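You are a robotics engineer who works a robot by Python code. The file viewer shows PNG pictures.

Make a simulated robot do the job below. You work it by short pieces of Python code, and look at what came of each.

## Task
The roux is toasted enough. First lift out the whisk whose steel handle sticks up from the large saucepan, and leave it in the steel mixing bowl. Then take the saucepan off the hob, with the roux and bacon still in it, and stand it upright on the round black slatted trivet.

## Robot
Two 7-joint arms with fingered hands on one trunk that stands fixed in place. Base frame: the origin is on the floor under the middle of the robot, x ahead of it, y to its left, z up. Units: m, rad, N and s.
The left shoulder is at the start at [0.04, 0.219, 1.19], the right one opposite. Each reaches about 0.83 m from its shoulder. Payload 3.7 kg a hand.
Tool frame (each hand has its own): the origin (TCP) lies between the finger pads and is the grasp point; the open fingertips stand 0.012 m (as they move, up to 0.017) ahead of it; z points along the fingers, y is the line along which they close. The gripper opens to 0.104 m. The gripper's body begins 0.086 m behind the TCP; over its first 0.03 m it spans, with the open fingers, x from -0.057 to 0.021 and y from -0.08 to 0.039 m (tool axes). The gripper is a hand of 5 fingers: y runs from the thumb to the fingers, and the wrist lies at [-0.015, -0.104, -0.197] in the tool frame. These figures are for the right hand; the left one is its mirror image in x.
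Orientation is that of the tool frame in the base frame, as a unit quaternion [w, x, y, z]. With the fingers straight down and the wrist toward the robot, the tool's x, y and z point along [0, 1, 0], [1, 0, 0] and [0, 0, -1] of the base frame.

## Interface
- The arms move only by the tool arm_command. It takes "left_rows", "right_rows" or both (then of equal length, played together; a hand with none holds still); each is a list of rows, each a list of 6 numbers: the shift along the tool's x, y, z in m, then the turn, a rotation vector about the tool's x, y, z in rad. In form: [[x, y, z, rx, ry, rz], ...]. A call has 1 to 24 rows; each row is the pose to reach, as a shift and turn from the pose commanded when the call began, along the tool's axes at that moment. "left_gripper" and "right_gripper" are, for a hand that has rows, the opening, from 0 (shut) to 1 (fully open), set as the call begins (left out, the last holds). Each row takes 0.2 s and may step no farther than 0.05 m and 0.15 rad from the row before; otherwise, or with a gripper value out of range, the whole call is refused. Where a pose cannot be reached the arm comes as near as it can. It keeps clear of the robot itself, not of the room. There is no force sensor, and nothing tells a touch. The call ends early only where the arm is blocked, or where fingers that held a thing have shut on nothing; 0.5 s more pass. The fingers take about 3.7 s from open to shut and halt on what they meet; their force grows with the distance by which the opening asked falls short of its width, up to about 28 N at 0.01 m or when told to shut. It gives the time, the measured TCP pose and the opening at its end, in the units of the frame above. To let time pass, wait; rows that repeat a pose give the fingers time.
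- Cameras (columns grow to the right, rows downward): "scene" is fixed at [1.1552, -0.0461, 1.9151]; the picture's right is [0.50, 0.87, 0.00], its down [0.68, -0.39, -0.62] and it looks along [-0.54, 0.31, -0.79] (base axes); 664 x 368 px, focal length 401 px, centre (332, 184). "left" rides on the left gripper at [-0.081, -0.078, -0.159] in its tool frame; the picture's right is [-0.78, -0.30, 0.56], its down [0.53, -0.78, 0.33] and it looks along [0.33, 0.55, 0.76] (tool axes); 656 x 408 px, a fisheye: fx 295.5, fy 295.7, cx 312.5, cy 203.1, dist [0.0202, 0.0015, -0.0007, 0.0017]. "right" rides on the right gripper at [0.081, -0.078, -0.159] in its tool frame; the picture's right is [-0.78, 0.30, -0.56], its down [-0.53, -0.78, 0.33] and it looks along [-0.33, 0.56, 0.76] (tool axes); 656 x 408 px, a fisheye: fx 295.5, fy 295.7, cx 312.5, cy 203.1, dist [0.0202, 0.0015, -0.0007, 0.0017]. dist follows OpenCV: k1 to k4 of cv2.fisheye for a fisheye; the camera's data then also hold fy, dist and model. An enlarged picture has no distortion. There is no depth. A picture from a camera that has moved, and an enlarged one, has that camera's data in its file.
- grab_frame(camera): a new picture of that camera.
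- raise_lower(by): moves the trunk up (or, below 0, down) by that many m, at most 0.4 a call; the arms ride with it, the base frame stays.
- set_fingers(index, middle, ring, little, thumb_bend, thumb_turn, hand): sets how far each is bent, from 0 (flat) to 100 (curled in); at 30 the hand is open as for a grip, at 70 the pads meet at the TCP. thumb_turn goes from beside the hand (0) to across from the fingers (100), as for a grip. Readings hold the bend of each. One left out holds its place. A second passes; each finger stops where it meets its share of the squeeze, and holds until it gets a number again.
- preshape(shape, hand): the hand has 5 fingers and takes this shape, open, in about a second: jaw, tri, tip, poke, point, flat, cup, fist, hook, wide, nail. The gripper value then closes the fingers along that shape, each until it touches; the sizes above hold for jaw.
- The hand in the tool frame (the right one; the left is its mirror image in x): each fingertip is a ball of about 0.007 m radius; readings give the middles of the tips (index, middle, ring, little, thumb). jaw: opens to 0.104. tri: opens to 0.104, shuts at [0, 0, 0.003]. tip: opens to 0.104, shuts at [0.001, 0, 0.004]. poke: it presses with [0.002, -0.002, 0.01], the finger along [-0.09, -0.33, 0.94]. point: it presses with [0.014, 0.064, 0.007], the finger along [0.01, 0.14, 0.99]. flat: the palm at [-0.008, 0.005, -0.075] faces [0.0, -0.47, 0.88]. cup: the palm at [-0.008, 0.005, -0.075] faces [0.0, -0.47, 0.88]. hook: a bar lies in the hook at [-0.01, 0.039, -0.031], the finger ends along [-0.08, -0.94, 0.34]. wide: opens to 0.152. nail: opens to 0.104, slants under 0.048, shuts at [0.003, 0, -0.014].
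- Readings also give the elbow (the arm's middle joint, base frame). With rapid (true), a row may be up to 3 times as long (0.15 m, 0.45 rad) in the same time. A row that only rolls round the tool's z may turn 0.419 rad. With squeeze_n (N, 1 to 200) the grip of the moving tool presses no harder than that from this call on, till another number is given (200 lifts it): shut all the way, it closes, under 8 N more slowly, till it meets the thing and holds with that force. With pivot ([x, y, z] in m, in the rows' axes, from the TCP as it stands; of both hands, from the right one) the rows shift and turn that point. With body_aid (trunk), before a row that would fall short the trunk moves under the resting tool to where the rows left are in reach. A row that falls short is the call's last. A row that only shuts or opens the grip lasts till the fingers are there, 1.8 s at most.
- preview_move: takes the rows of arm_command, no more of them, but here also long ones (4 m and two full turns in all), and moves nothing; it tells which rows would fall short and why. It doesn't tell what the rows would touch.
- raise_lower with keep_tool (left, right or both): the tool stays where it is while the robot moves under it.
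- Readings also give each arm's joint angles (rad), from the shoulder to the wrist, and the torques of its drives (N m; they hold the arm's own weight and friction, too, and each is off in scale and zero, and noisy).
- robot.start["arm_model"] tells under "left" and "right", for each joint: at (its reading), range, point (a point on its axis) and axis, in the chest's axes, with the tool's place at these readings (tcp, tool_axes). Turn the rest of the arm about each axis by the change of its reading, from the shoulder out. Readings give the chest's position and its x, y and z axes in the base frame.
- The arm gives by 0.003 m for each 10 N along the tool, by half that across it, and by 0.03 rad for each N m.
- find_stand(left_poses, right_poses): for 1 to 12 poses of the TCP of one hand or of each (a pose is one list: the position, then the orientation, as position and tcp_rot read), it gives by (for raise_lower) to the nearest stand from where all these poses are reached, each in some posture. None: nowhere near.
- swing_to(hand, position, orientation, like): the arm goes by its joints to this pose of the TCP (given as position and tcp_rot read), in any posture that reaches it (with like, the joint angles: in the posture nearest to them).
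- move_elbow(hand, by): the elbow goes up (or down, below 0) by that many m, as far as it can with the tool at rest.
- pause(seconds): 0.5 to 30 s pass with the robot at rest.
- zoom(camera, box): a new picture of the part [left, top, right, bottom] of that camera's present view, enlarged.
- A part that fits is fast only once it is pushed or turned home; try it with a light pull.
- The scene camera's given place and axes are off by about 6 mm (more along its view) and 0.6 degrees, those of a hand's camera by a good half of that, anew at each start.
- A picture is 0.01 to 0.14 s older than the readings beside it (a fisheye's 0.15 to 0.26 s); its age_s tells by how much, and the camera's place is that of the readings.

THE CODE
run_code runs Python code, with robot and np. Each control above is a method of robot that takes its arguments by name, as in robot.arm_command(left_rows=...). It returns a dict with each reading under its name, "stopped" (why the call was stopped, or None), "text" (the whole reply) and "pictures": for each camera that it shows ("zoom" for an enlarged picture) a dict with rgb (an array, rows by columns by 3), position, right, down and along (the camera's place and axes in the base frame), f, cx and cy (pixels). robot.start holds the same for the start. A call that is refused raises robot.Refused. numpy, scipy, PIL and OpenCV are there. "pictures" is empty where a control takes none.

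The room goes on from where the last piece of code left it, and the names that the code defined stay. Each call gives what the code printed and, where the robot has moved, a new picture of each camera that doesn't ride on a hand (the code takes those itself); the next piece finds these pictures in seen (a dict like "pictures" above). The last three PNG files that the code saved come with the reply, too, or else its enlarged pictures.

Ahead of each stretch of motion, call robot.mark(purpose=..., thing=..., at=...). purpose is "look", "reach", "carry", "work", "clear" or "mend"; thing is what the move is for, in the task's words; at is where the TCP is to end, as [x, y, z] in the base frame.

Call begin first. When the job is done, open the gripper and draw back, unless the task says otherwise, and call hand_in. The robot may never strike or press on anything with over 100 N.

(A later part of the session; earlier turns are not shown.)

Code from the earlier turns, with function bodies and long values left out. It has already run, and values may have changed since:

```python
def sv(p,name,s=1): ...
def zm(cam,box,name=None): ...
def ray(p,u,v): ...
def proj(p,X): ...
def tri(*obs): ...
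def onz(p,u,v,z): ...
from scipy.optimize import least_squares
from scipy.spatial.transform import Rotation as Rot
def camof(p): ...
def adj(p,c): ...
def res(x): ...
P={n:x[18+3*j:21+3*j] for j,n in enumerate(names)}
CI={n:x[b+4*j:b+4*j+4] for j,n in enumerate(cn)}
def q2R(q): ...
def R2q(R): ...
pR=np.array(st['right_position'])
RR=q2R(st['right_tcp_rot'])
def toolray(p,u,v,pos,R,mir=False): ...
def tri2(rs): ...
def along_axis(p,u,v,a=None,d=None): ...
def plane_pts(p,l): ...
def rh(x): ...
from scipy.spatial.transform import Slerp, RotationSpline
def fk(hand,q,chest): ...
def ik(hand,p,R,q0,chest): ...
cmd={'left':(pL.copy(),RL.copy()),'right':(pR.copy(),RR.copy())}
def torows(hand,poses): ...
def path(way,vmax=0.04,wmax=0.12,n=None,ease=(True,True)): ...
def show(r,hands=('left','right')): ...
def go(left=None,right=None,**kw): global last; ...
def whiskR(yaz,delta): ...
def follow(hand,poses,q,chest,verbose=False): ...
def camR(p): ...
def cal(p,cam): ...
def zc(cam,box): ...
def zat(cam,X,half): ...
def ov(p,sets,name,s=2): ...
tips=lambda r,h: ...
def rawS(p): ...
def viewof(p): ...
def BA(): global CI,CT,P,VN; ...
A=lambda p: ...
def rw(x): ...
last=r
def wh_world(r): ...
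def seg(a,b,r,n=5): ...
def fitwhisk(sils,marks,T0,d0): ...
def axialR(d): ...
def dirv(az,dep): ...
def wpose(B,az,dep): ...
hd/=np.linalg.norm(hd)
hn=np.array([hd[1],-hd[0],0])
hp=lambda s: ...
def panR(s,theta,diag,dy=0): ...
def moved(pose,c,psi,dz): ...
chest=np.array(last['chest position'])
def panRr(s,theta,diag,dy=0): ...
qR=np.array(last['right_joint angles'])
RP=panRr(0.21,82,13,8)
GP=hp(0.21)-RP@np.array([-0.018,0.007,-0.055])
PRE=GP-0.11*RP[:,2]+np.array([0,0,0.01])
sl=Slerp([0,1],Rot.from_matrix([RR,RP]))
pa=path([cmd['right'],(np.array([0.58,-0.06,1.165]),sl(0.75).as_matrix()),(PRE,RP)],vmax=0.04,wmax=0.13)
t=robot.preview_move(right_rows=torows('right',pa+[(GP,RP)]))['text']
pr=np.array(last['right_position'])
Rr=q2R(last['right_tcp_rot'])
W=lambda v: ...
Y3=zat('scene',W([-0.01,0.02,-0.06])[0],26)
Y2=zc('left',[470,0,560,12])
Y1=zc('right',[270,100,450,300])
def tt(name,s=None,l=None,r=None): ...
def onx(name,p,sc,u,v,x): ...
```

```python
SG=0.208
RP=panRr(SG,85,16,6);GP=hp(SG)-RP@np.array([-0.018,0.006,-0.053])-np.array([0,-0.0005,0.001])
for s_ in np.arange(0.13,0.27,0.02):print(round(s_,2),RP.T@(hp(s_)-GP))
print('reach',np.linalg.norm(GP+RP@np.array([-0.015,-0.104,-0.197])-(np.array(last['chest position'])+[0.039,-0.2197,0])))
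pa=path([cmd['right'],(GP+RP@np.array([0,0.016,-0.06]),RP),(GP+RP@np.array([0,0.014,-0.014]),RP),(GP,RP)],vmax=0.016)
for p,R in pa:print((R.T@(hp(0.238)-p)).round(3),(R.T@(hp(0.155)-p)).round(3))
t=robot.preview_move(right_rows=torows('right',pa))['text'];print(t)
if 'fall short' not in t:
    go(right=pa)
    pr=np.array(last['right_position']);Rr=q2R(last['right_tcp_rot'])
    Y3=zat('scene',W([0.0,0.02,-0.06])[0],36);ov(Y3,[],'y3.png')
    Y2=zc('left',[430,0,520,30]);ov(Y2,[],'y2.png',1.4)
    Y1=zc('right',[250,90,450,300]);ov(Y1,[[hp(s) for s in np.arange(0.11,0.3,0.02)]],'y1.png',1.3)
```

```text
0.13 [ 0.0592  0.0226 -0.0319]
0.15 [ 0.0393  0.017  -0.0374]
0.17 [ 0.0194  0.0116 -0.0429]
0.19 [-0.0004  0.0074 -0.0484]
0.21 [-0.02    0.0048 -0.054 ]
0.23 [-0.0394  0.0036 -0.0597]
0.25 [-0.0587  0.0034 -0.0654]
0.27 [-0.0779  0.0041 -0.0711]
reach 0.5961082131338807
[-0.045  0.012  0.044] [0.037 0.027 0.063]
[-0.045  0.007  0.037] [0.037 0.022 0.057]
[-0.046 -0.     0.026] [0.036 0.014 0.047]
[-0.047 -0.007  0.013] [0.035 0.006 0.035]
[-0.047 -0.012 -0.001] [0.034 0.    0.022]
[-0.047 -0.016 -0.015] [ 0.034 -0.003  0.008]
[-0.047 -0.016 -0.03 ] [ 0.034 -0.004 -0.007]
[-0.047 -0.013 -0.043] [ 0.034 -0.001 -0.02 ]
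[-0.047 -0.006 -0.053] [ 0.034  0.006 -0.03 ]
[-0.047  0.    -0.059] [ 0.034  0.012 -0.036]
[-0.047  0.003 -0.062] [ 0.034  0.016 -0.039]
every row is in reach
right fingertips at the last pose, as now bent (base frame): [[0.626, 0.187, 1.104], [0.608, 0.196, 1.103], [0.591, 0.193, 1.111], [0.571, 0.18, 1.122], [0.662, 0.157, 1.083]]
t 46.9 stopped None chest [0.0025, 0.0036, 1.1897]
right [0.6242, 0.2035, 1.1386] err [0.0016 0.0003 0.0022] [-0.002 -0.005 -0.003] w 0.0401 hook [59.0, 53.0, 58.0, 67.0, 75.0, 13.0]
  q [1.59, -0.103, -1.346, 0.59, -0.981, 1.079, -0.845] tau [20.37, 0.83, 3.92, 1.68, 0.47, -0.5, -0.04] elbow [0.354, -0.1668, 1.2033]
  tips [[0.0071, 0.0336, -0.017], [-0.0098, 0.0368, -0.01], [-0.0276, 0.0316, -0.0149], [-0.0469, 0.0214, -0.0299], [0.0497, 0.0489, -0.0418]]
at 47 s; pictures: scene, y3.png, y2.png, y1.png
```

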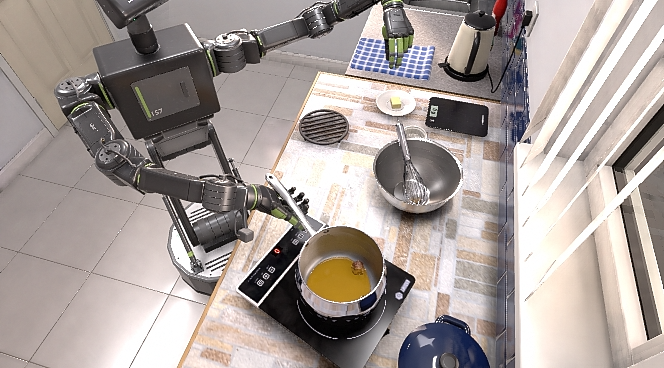

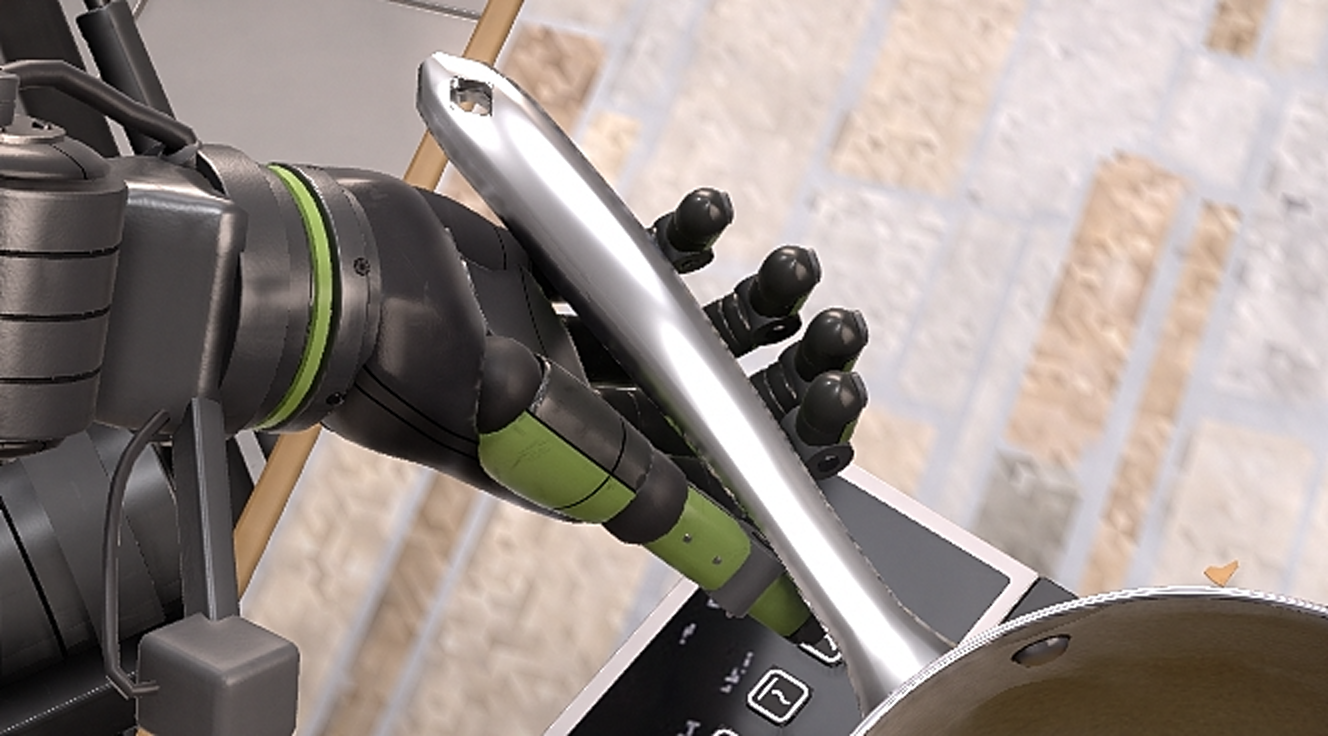

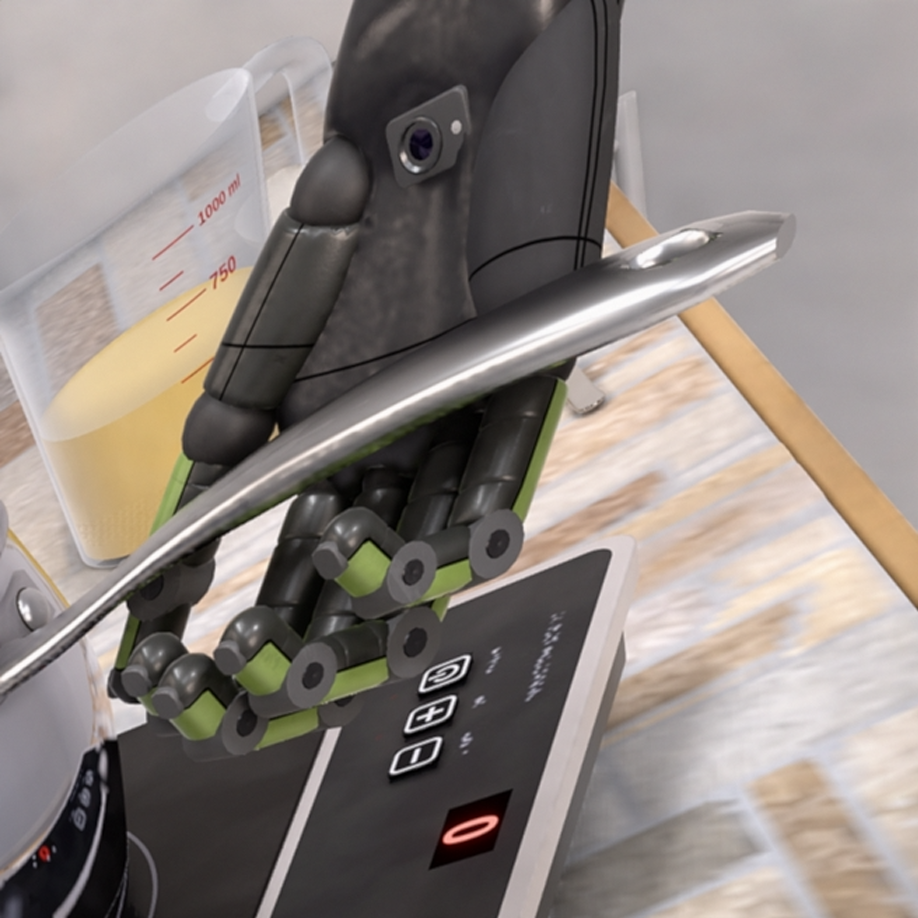

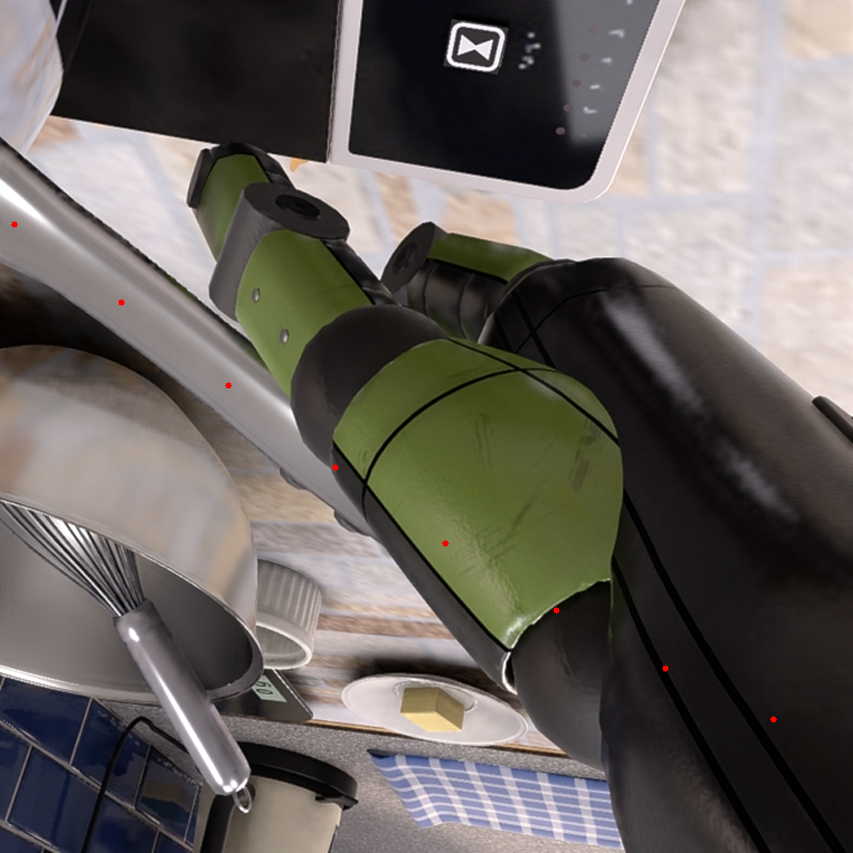

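```python
tau0=np.array(last['right_joint torques'])
go(right=[cmd['right']]*2,right_gripper=0.0,squeeze_n=200)
def look3():
    global pr,Rr,Y1,Y2,Y3
    pr=np.array(last['right_position']);Rr=q2R(last['right_tcp_rot'])
    Y3=zat('scene',W([0.0,0.02,-0.06])[0],36);ov(Y3,[],'y3.png')
    Y2=zc('left',[430,0,520,30]);ov(Y2,[],'y2.png',1.4)
    Y1=zc('right',[250,90,450,300]);ov(Y1,[[hp(s) for s in np.arange(0.11,0.3,0.02)]],'y1.png',1.3)
look3()
```

```text
t 49.0 stopped None chest [0.0025, 0.0041, 1.1893]
right [0.6239, 0.2032, 1.1392] err [ 0.0013 -0.      0.0028] [-0.001 -0.005  0.002] w 0.0121 hook [83.0, 90.0, 88.0, 84.0, 75.0, 13.0]
  q [1.59, -0.105, -1.342, 0.585, -0.981, 1.084, -0.85] tau [19.55, 1.35, 3.9, 1.05, 0.4, -0.33, -0.02] elbow [0.354, -0.1668, 1.2033]
  tips [[0.0063, 0.0071, -0.0365], [-0.0102, 0.0006, -0.0443], [-0.0275, 0.0002, -0.0454], [-0.0436, 0.0024, -0.0482], [0.0497, 0.0489, -0.0418]]
at 49 s; pictures: scene, y3.png, y2.png, y1.png
```

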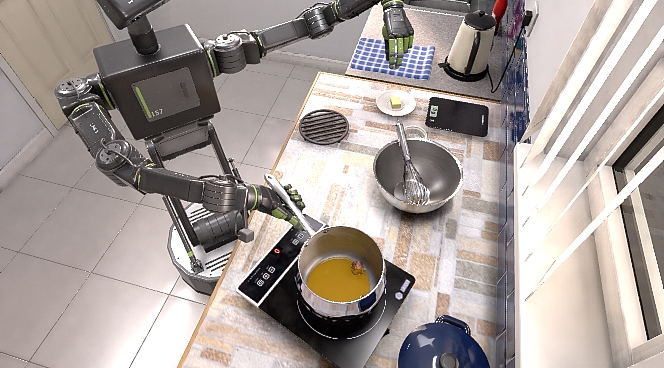

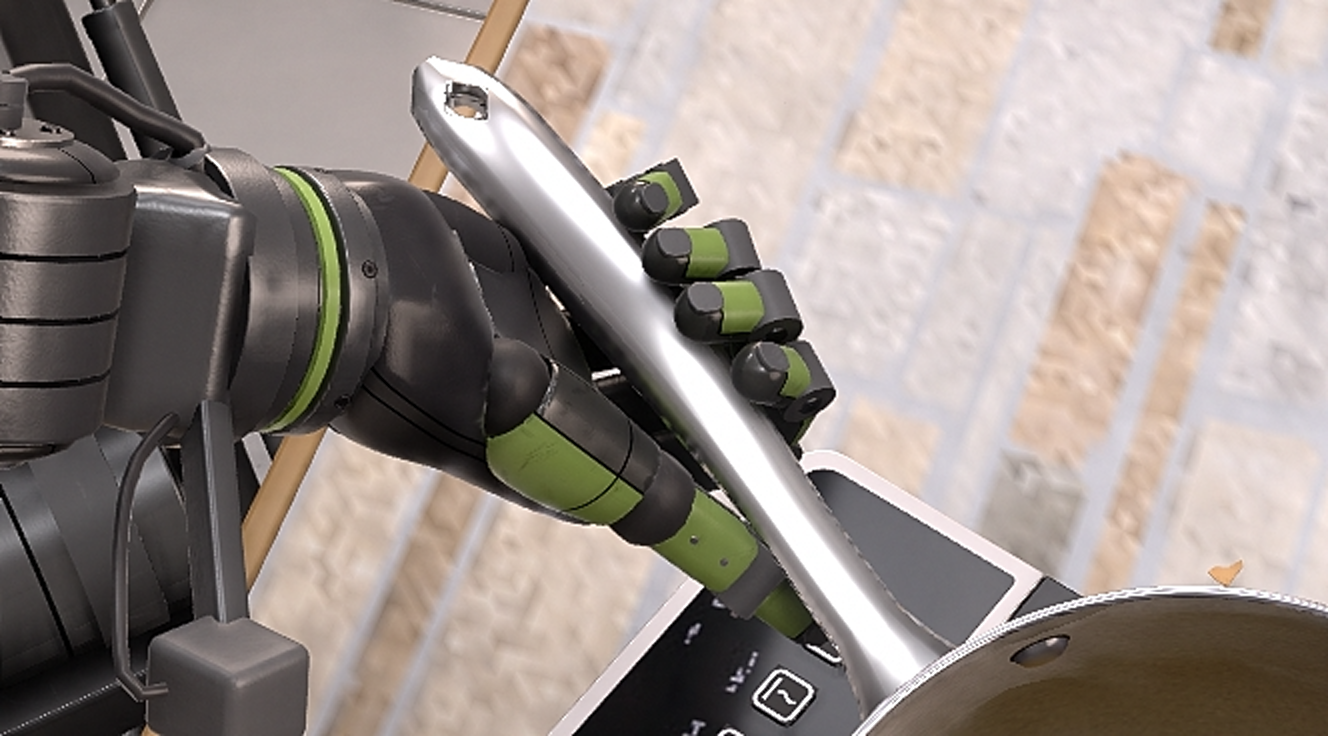

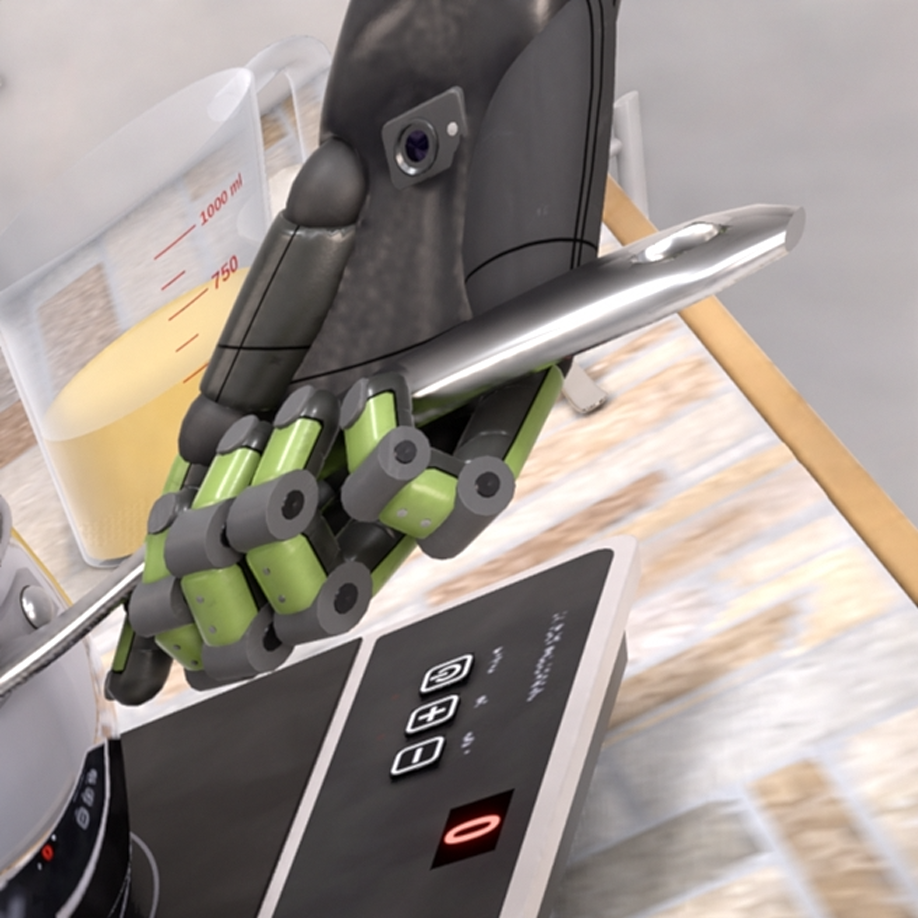

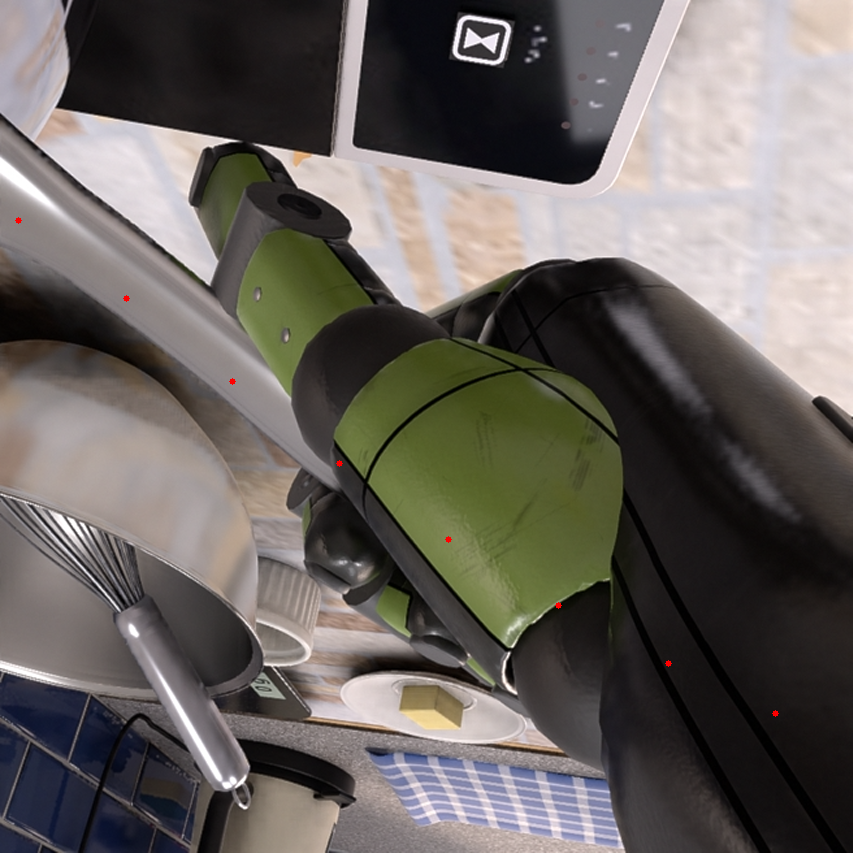

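```python
onx('little pip',Y2,1.4,487,483,-0.057);onx('little dip',Y2,1.4,404,450,-0.053);onx('ring pip',Y2,1.4,345,601,-0.038);onx('ring dip',Y2,1.4,292,502,-0.036);onx('mid pip',Y2,1.4,266,638,-0.018);onx('mid dip',Y2,1.4,228,533,-0.018)
onx('idx dip',Y3,2,812,400,0.015);onx('mid dip',Y3,2,783,328,-0.002)
tt('hole',(466,100),None,None) if False else None
X,e=tri((Y3,466/2,100/2),(Y2,683/1.4,241/1.4));print(X,e,P['hole'])
for s_ in np.arange(0.13,0.27,0.02):print(round(s_,2),Rr.T@(hp(s_)-pr))
```

```text
little pip [-0.057   0.0282 -0.0563]
little dip [-0.053   0.0098 -0.0427]
ring pip [-0.038   0.0352 -0.0329]
ring dip [-0.036   0.0072 -0.0284]
mid pip [-0.018   0.037  -0.0273]
mid dip [-0.018   0.0087 -0.0257]
idx dip [ 0.015   0.0111 -0.0246]
mid dip [-0.002   0.0039 -0.0253]
[0.5249 0.1392 1.1445] [0.0003, 0.0003] [0.5247 0.1413 1.1445]
0.13 [ 0.0581  0.0259 -0.0323]
0.15 [ 0.0382  0.0202 -0.0377]
0.17 [ 0.0183  0.0146 -0.0432]
0.19 [-0.0015  0.0103 -0.0487]
0.21 [-0.0211  0.0076 -0.0542]
0.23 [-0.0405  0.0063 -0.0598]
0.25 [-0.0598  0.0061 -0.0655]
0.27 [-0.079   0.0066 -0.0712]
at 49 s; pictures: none, as the robot has not moved
```

```python
RP=panRr(SG,64,16,6);GP=hp(SG)+np.array([0,-0.0015,0])-RP@np.array([-0.019,0.0115,-0.0545])-np.array([0.0012,0,0.0022])
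for s_ in np.arange(0.13,0.27,0.02):print(round(s_,2),RP.T@(hp(s_)-GP))
pa=[cmd['right']]*2+path([cmd['right'],(GP,RP)],vmax=0.01,wmax=0.09)
t=robot.preview_move(right_rows=torows('right',pa))['text'];print(len(pa),t)
if 'fall short' not in t:
    robot.mark(purpose='mend',thing='saucepan',at=[float(v) for v in GP])
    go(right=pa,right_gripper=0.55)
    go(right=[cmd['right']]*2,right_gripper=0.0,squeeze_n=200)
    look3()
```

```text
0.13 [ 0.0597  0.0267 -0.0337]
0.15 [ 0.0394  0.0214 -0.038 ]
0.17 [ 0.0191  0.0163 -0.0424]
0.19 [-0.0009  0.0123 -0.0472]
0.21 [-0.0205  0.0097 -0.0526]
0.23 [-0.0398  0.0084 -0.0586]
0.25 [-0.0589  0.0081 -0.0649]
0.27 [-0.0778  0.0085 -0.0716]
9 every row is in reach
right fingertips at the last pose, as now bent (base frame): [[0.627, 0.162, 1.137], [0.609, 0.155, 1.143], [0.593, 0.155, 1.147], [0.575, 0.156, 1.148], [0.661, 0.167, 1.087]]
t 51.6 stopped None chest [0.0028, 0.0032, 1.1902]
right [0.6295, 0.1934, 1.1575] err [0.0017 0.0001 0.002 ] [-0.    0.   -0.01] w 0.022 hook [79.0, 77.0, 78.0, 81.0, 76.0, 13.0]
  q [1.45, 0.042, -1.302, 0.822, -0.731, 0.803, -0.934] tau [21.03, 0.37, 5.77, 2.62, 0.83, -0.72, -0.24] elbow [0.3554, -0.2116, 1.1582]
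  tips [[0.007, 0.0131, -0.0311], [-0.0096, 0.0137, -0.0259], [-0.0274, 0.01, -0.032], [-0.0435, 0.005, -0.0437], [0.0488, 0.0498, -0.0419]]
t 54.0 stopped None chest [0.0032, 0.0049, 1.1903]
right [0.6287, 0.1937, 1.1569] err [0.0009 0.0004 0.0014] [ 0.001 -0.006 -0.004] w 0.0038 hook [91.0, 100.0, 98.0, 91.0, 76.0, 13.0]
  q [1.449, 0.042, -1.302, 0.822, -0.731, 0.805, -0.939] tau [22.08, 0.04, 6.78, 2.22, 1.14, -0.75, -0.18] elbow [0.3578, -0.211, 1.1605]
  tips [[0.0066, 0.0053, -0.0472], [-0.0102, 0.0005, -0.0573], [-0.0279, -0.0016, -0.0598], [-0.044, 0.0007, -0.0573], [0.049, 0.0484, -0.0429]]
at 54 s; pictures: scene, y3.png, y2.png, y1.png
```

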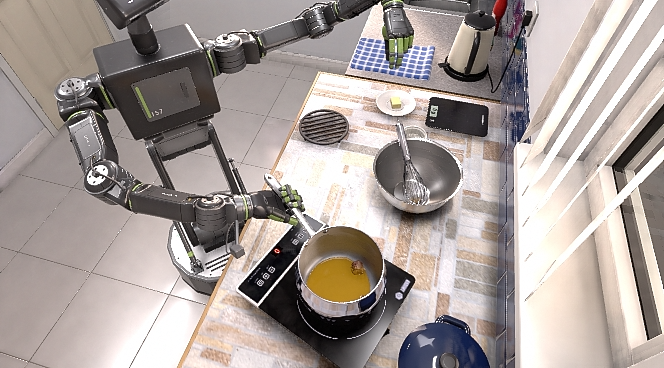

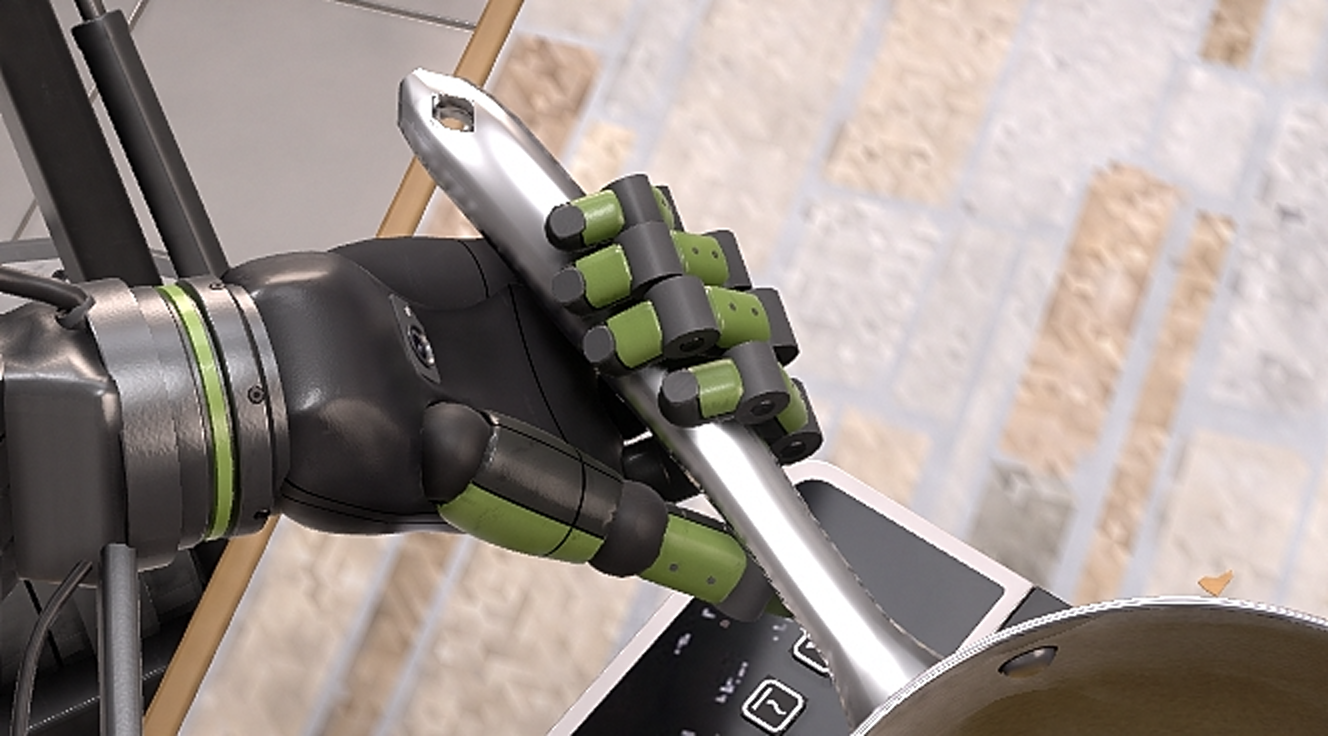

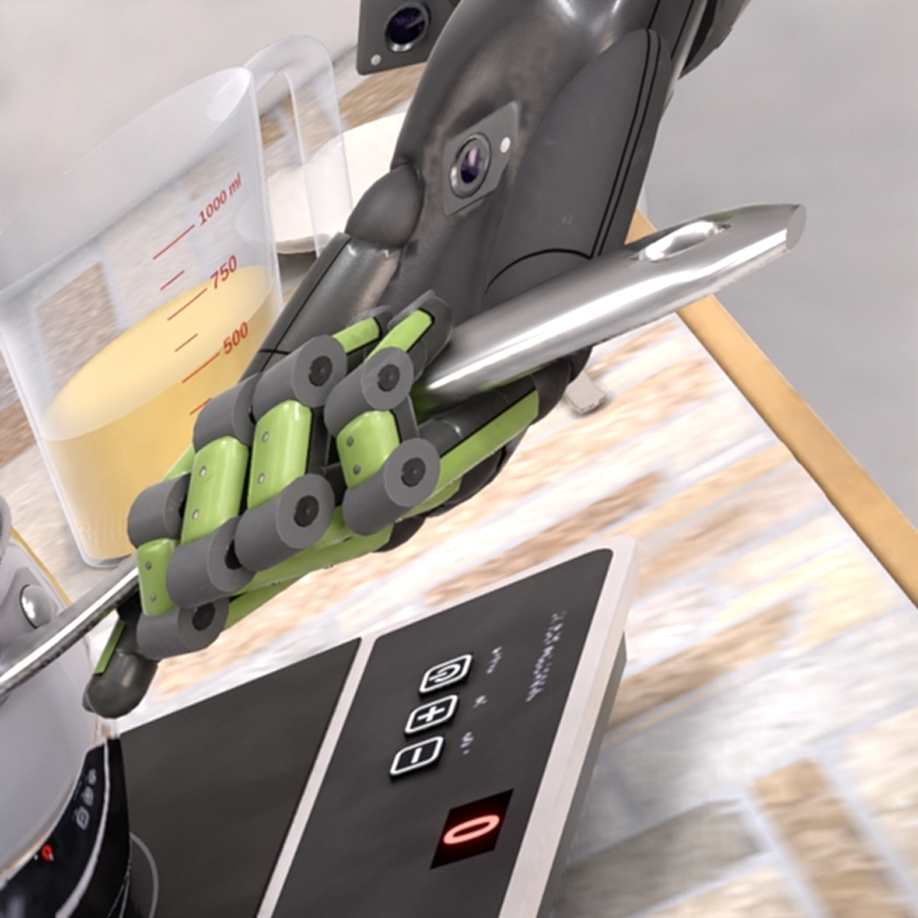

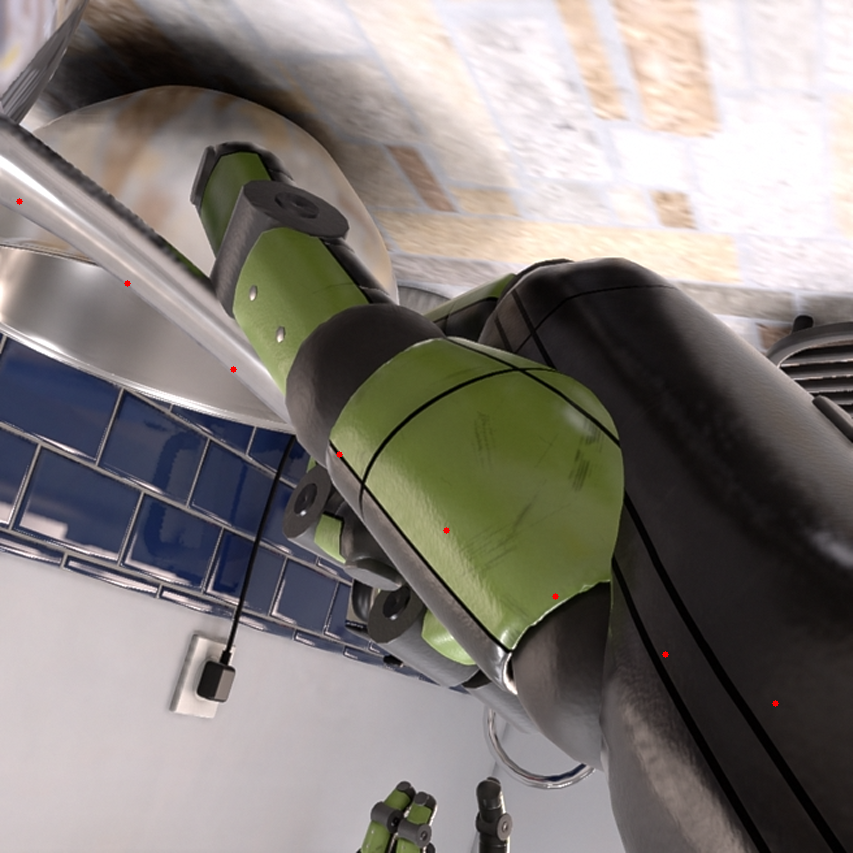

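```python
tau0=np.array(last['right_joint torques'])
G0=(cmd['right'][0].copy(),cmd['right'][1].copy());G0m=(pr.copy(),Rr.copy())
def about(pose,c,rv,sh):
    Q=Rot.from_rotvec(rv).as_matrix();return (c+Q@(pose[0]-c)+np.array(sh),Q@pose[1])
up=about(G0,hp(SG),-hn*np.radians(6),[-0.008,-0.002,0.028])
print((Rot.from_rotvec(-hn*0.1).apply(-hd)))
pa=path([G0,up],vmax=0.005,wmax=0.02)
t=robot.preview_move(right_rows=torows('right',pa))['text'];print(len(pa),t)
def lookpan(c):
    global pr,Rr,Y1,Y2,Y3
    pr=np.array(last['right_position']);Rr=q2R(last['right_tcp_rot'])
    Y3=zat('scene',c,85);ov(Y3,[],'y3.png')
    Y2=zc('left',[350,0,520,110]);ov(Y2,[],'y2.png',2)
    Y1=cal(robot.grab_frame(camera='right')['pictures']['right'],'right');ov(Y1,[],'y1.png',2)
if 'fall short' not in t:
    Yb=cal(robot.grab_frame(camera='right')['pictures']['right'],'right')
    robot.mark(purpose='carry',thing='saucepan',at=[float(v) for v in up[0]])
    go(right=pa);print(np.array(last['right_joint torques'])-tau0)
    lookpan(np.array([0.72,0.17,1.08]))
```

```text
[0.9825 0.1572 0.0998]
10 every row is in reach
right fingertips at the last pose, as now bent (base frame): [[0.616, 0.149, 1.165], [0.598, 0.141, 1.168], [0.581, 0.139, 1.17], [0.564, 0.145, 1.171], [0.656, 0.165, 1.122]]
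t 56.5 stopped None chest [0.0047, 0.0048, 1.1901]
right [0.6193, 0.1902, 1.188] err [ 0.0021 -0.0007  0.0008] [-0.     0.056 -0.   ] w 0.0003 hook [96.0, 100.0, 100.0, 96.0, 77.0, 10.0]
  q [1.485, 0.091, -1.299, 0.929, -0.747, 0.763, -0.895] tau [30.58, -0.32, 11.14, 3.62, 0.65, -2.44, -2.34] elbow [0.3564, -0.2283, 1.1709]
  tips [[0.0078, 0.0057, -0.0545], [-0.009, -0.0007, -0.061], [-0.0276, -0.0062, -0.0652], [-0.0429, -0.0051, -0.063], [0.045, 0.0555, -0.0493]]
[ 8.5  -0.36  4.36  1.4  -0.49 -1.69 -2.16]
at 58 s; pictures: scene, y3.png, y2.png, y1.png
```

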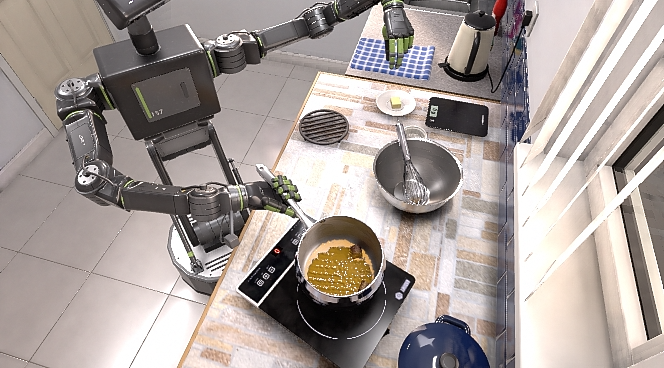

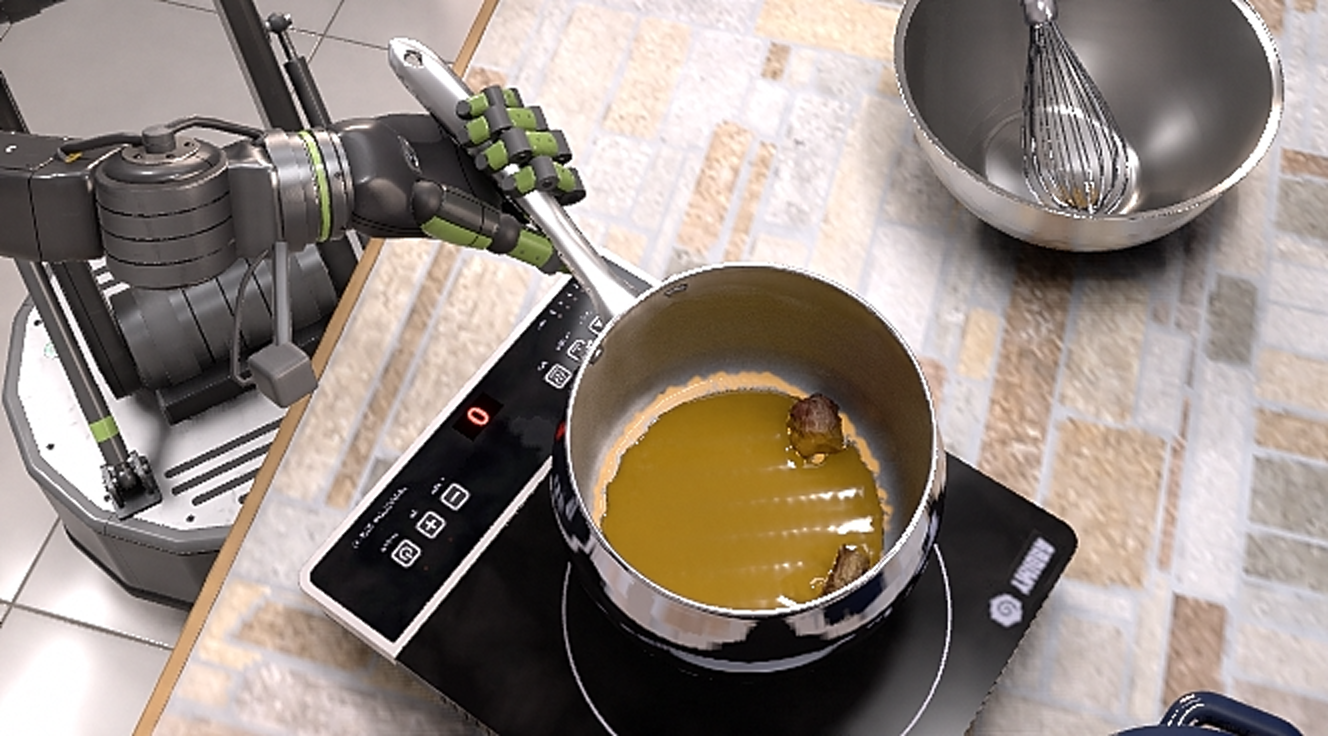

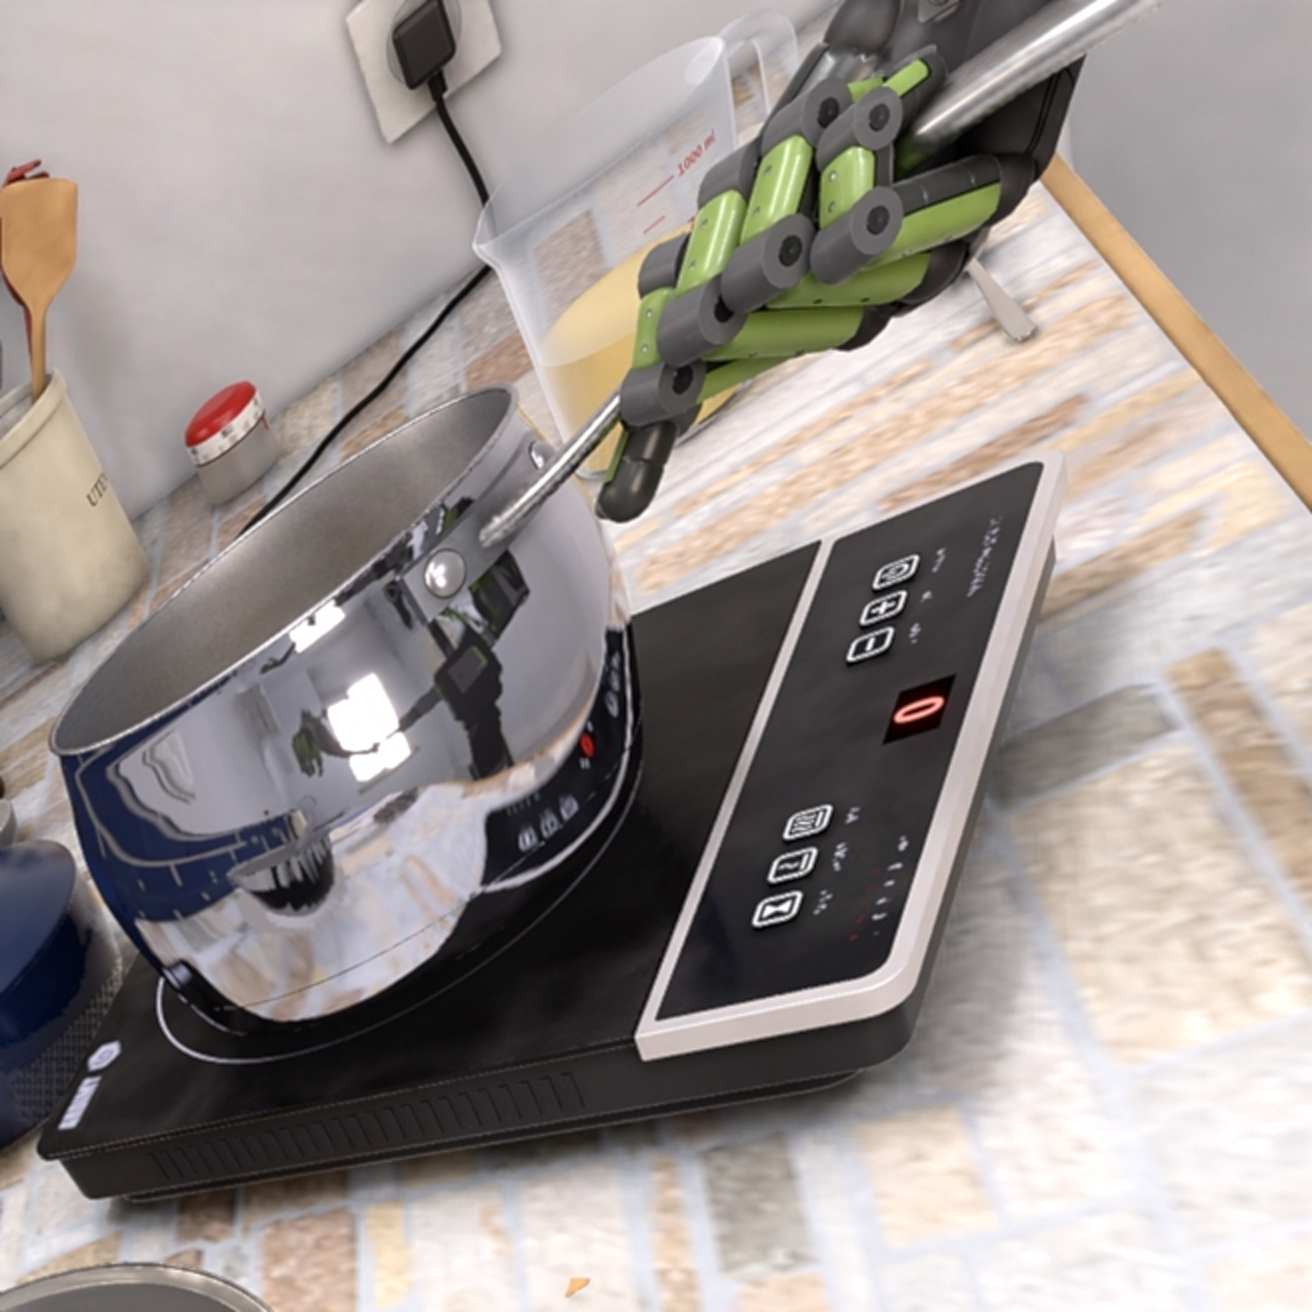

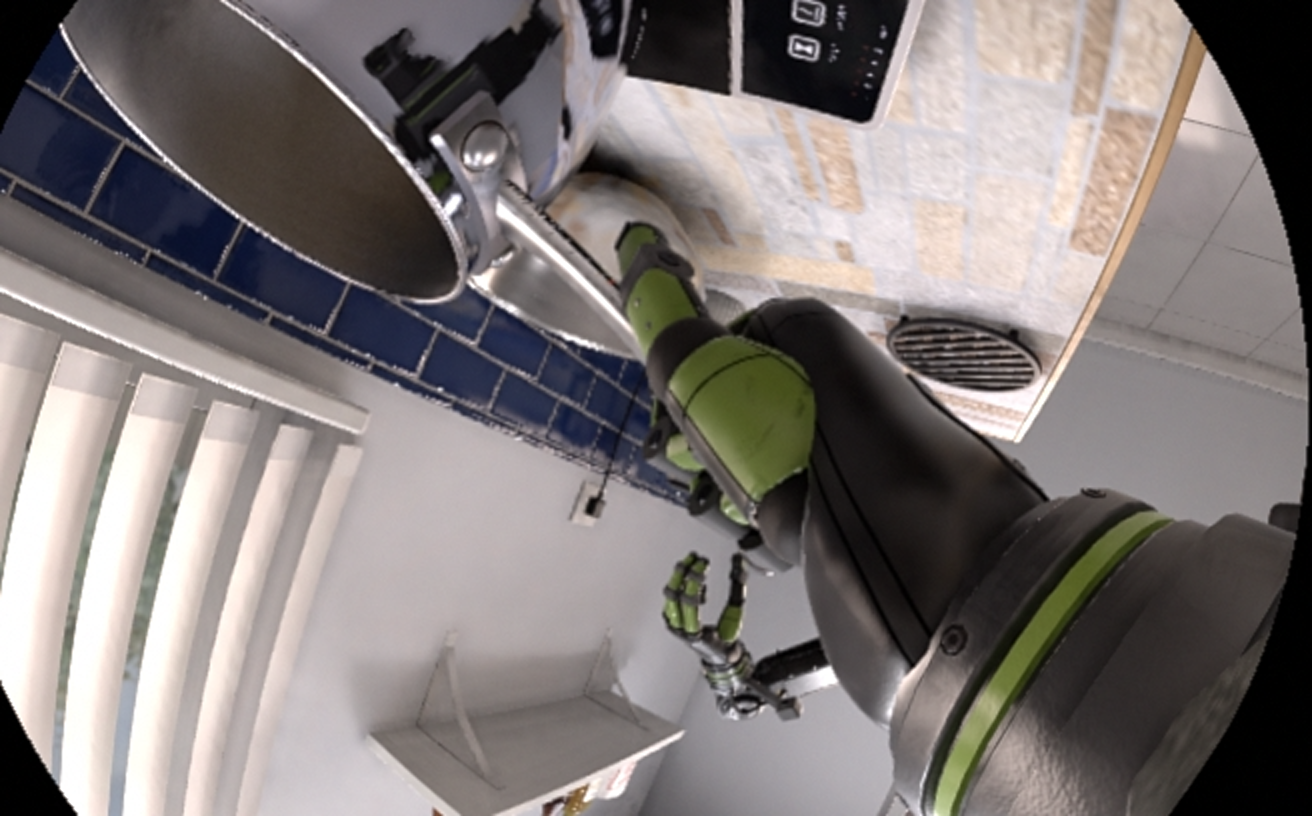

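```python
C0=CI['pan'][:3].copy();HOB=0.9755;PH=C0[2]-HOB
def fitpan(rims,marks,x0):
    rr=[ray(p,u/s,v/s) for p,s,l in rims for u,v in l];mm=[(ray(p,u/s,v/s),P[n]-C0) for p,s,n,u,v in marks]
    th=np.linspace(0,2*np.pi,1440);ring=0.0959*np.stack([np.cos(th),np.sin(th),0*th],1)
    def f(x):
        R=Rot.from_rotvec(x[3:]).as_matrix();r=[];X=ring@R.T+x[:3];T=np.gradient(X,axis=0)
        for o,d in rr:
            k=np.linalg.norm(np.cross(X-o,d),axis=1).argmin();n=np.cross(d,T[k]);n/=np.linalg.norm(n);r.append((X[k]-o)@n)
        for (o,d),m in mm:r+=list(1.5*np.cross(R@m+x[:3]-o,d))
        return r
    s=least_squares(f,x0,x_scale=[0.001]*3+[0.01]*3,diff_step=1e-4);c=s.x[:3];R=Rot.from_rotvec(s.x[3:]).as_matrix()
    fw=R@(-hd);lf=R@hn;bot=c-PH*R[:,2]
    print('rim',c,'bottom',bot,'pitch up',np.degrees(np.arcsin(fw[2])).round(1),'left side up',np.degrees(np.arcsin(lf[2])).round(1),'psi',np.degrees(np.arctan2(fw[1],fw[0])).round(1),'lowest',(bot[2]-0.085*np.hypot(*R[:2,2])).round(4),'res',np.abs(s.fun).max().round(4))
    return c,R
cP,RPn=fitpan([(Y3,2,[(745,262),(830,283),(900,345),(936,435),(922,515),(870,580),(790,612),(710,610),(630,565),(580,495),(567,425),(585,355),(660,284)]),
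 (Y2,2,[(50,745),(80,680),(160,602),(260,520),(360,450),(450,400),(510,388),(505,430),(400,548),(300,632),(200,697),(100,750)]),
 (Y1,2,[(66,35),(110,110),(200,192),(300,262),(400,298),(450,297),(467,265),(440,200),(380,130),(300,55)])],
 [(Y3,2,'hole',414,60),(Y2,2,'rivL',444,573),(Y1,2,'rivR',485,145)],np.concatenate([C0+[0,0,0.02],[0.01,0.02,0.01]]))
Rel=Rr.T@RPn;print('in-hand turn',np.degrees(Rot.from_matrix(Rel@G0m[1]).as_rotvec()))
for s_ in np.arange(0.13,0.27,0.02):print(round(s_,2),Rr.T@(RPn@(hp(s_)-C0)+cP-pr))
Y4=zat('scene',W([0.0,0.02,-0.06])[0],30);ov(Y4,[],'y4.png')
Y5=zc('left',[430,0,520,12]);ov(Y5,[],'y5.png',1.4)
Y6=zc('right',[250,90,450,300]);ov(Y6,[],'y6.png',1.3)
```

```text
rim [0.7885 0.1909 1.1242] bottom [0.7744 0.2004 0.9849] pitch up -4.8 left side up 5.0 psi 12.8 lowest 0.9746 res 0.0044
in-hand turn [ 1.276  -0.0324  9.1461]
0.13 [ 0.0559  0.041  -0.0408]
0.15 [ 0.0367  0.0325 -0.0453]
0.17 [ 0.0176  0.0242 -0.0498]
0.19 [-0.0015  0.017  -0.0548]
0.21 [-0.0204  0.0114 -0.0604]
0.23 [-0.0393  0.007  -0.0664]
0.25 [-0.0581  0.0037 -0.0729]
0.27 [-0.0768  0.0011 -0.0796]
at 61 s; pictures: y4.png, y5.png, y6.png
```

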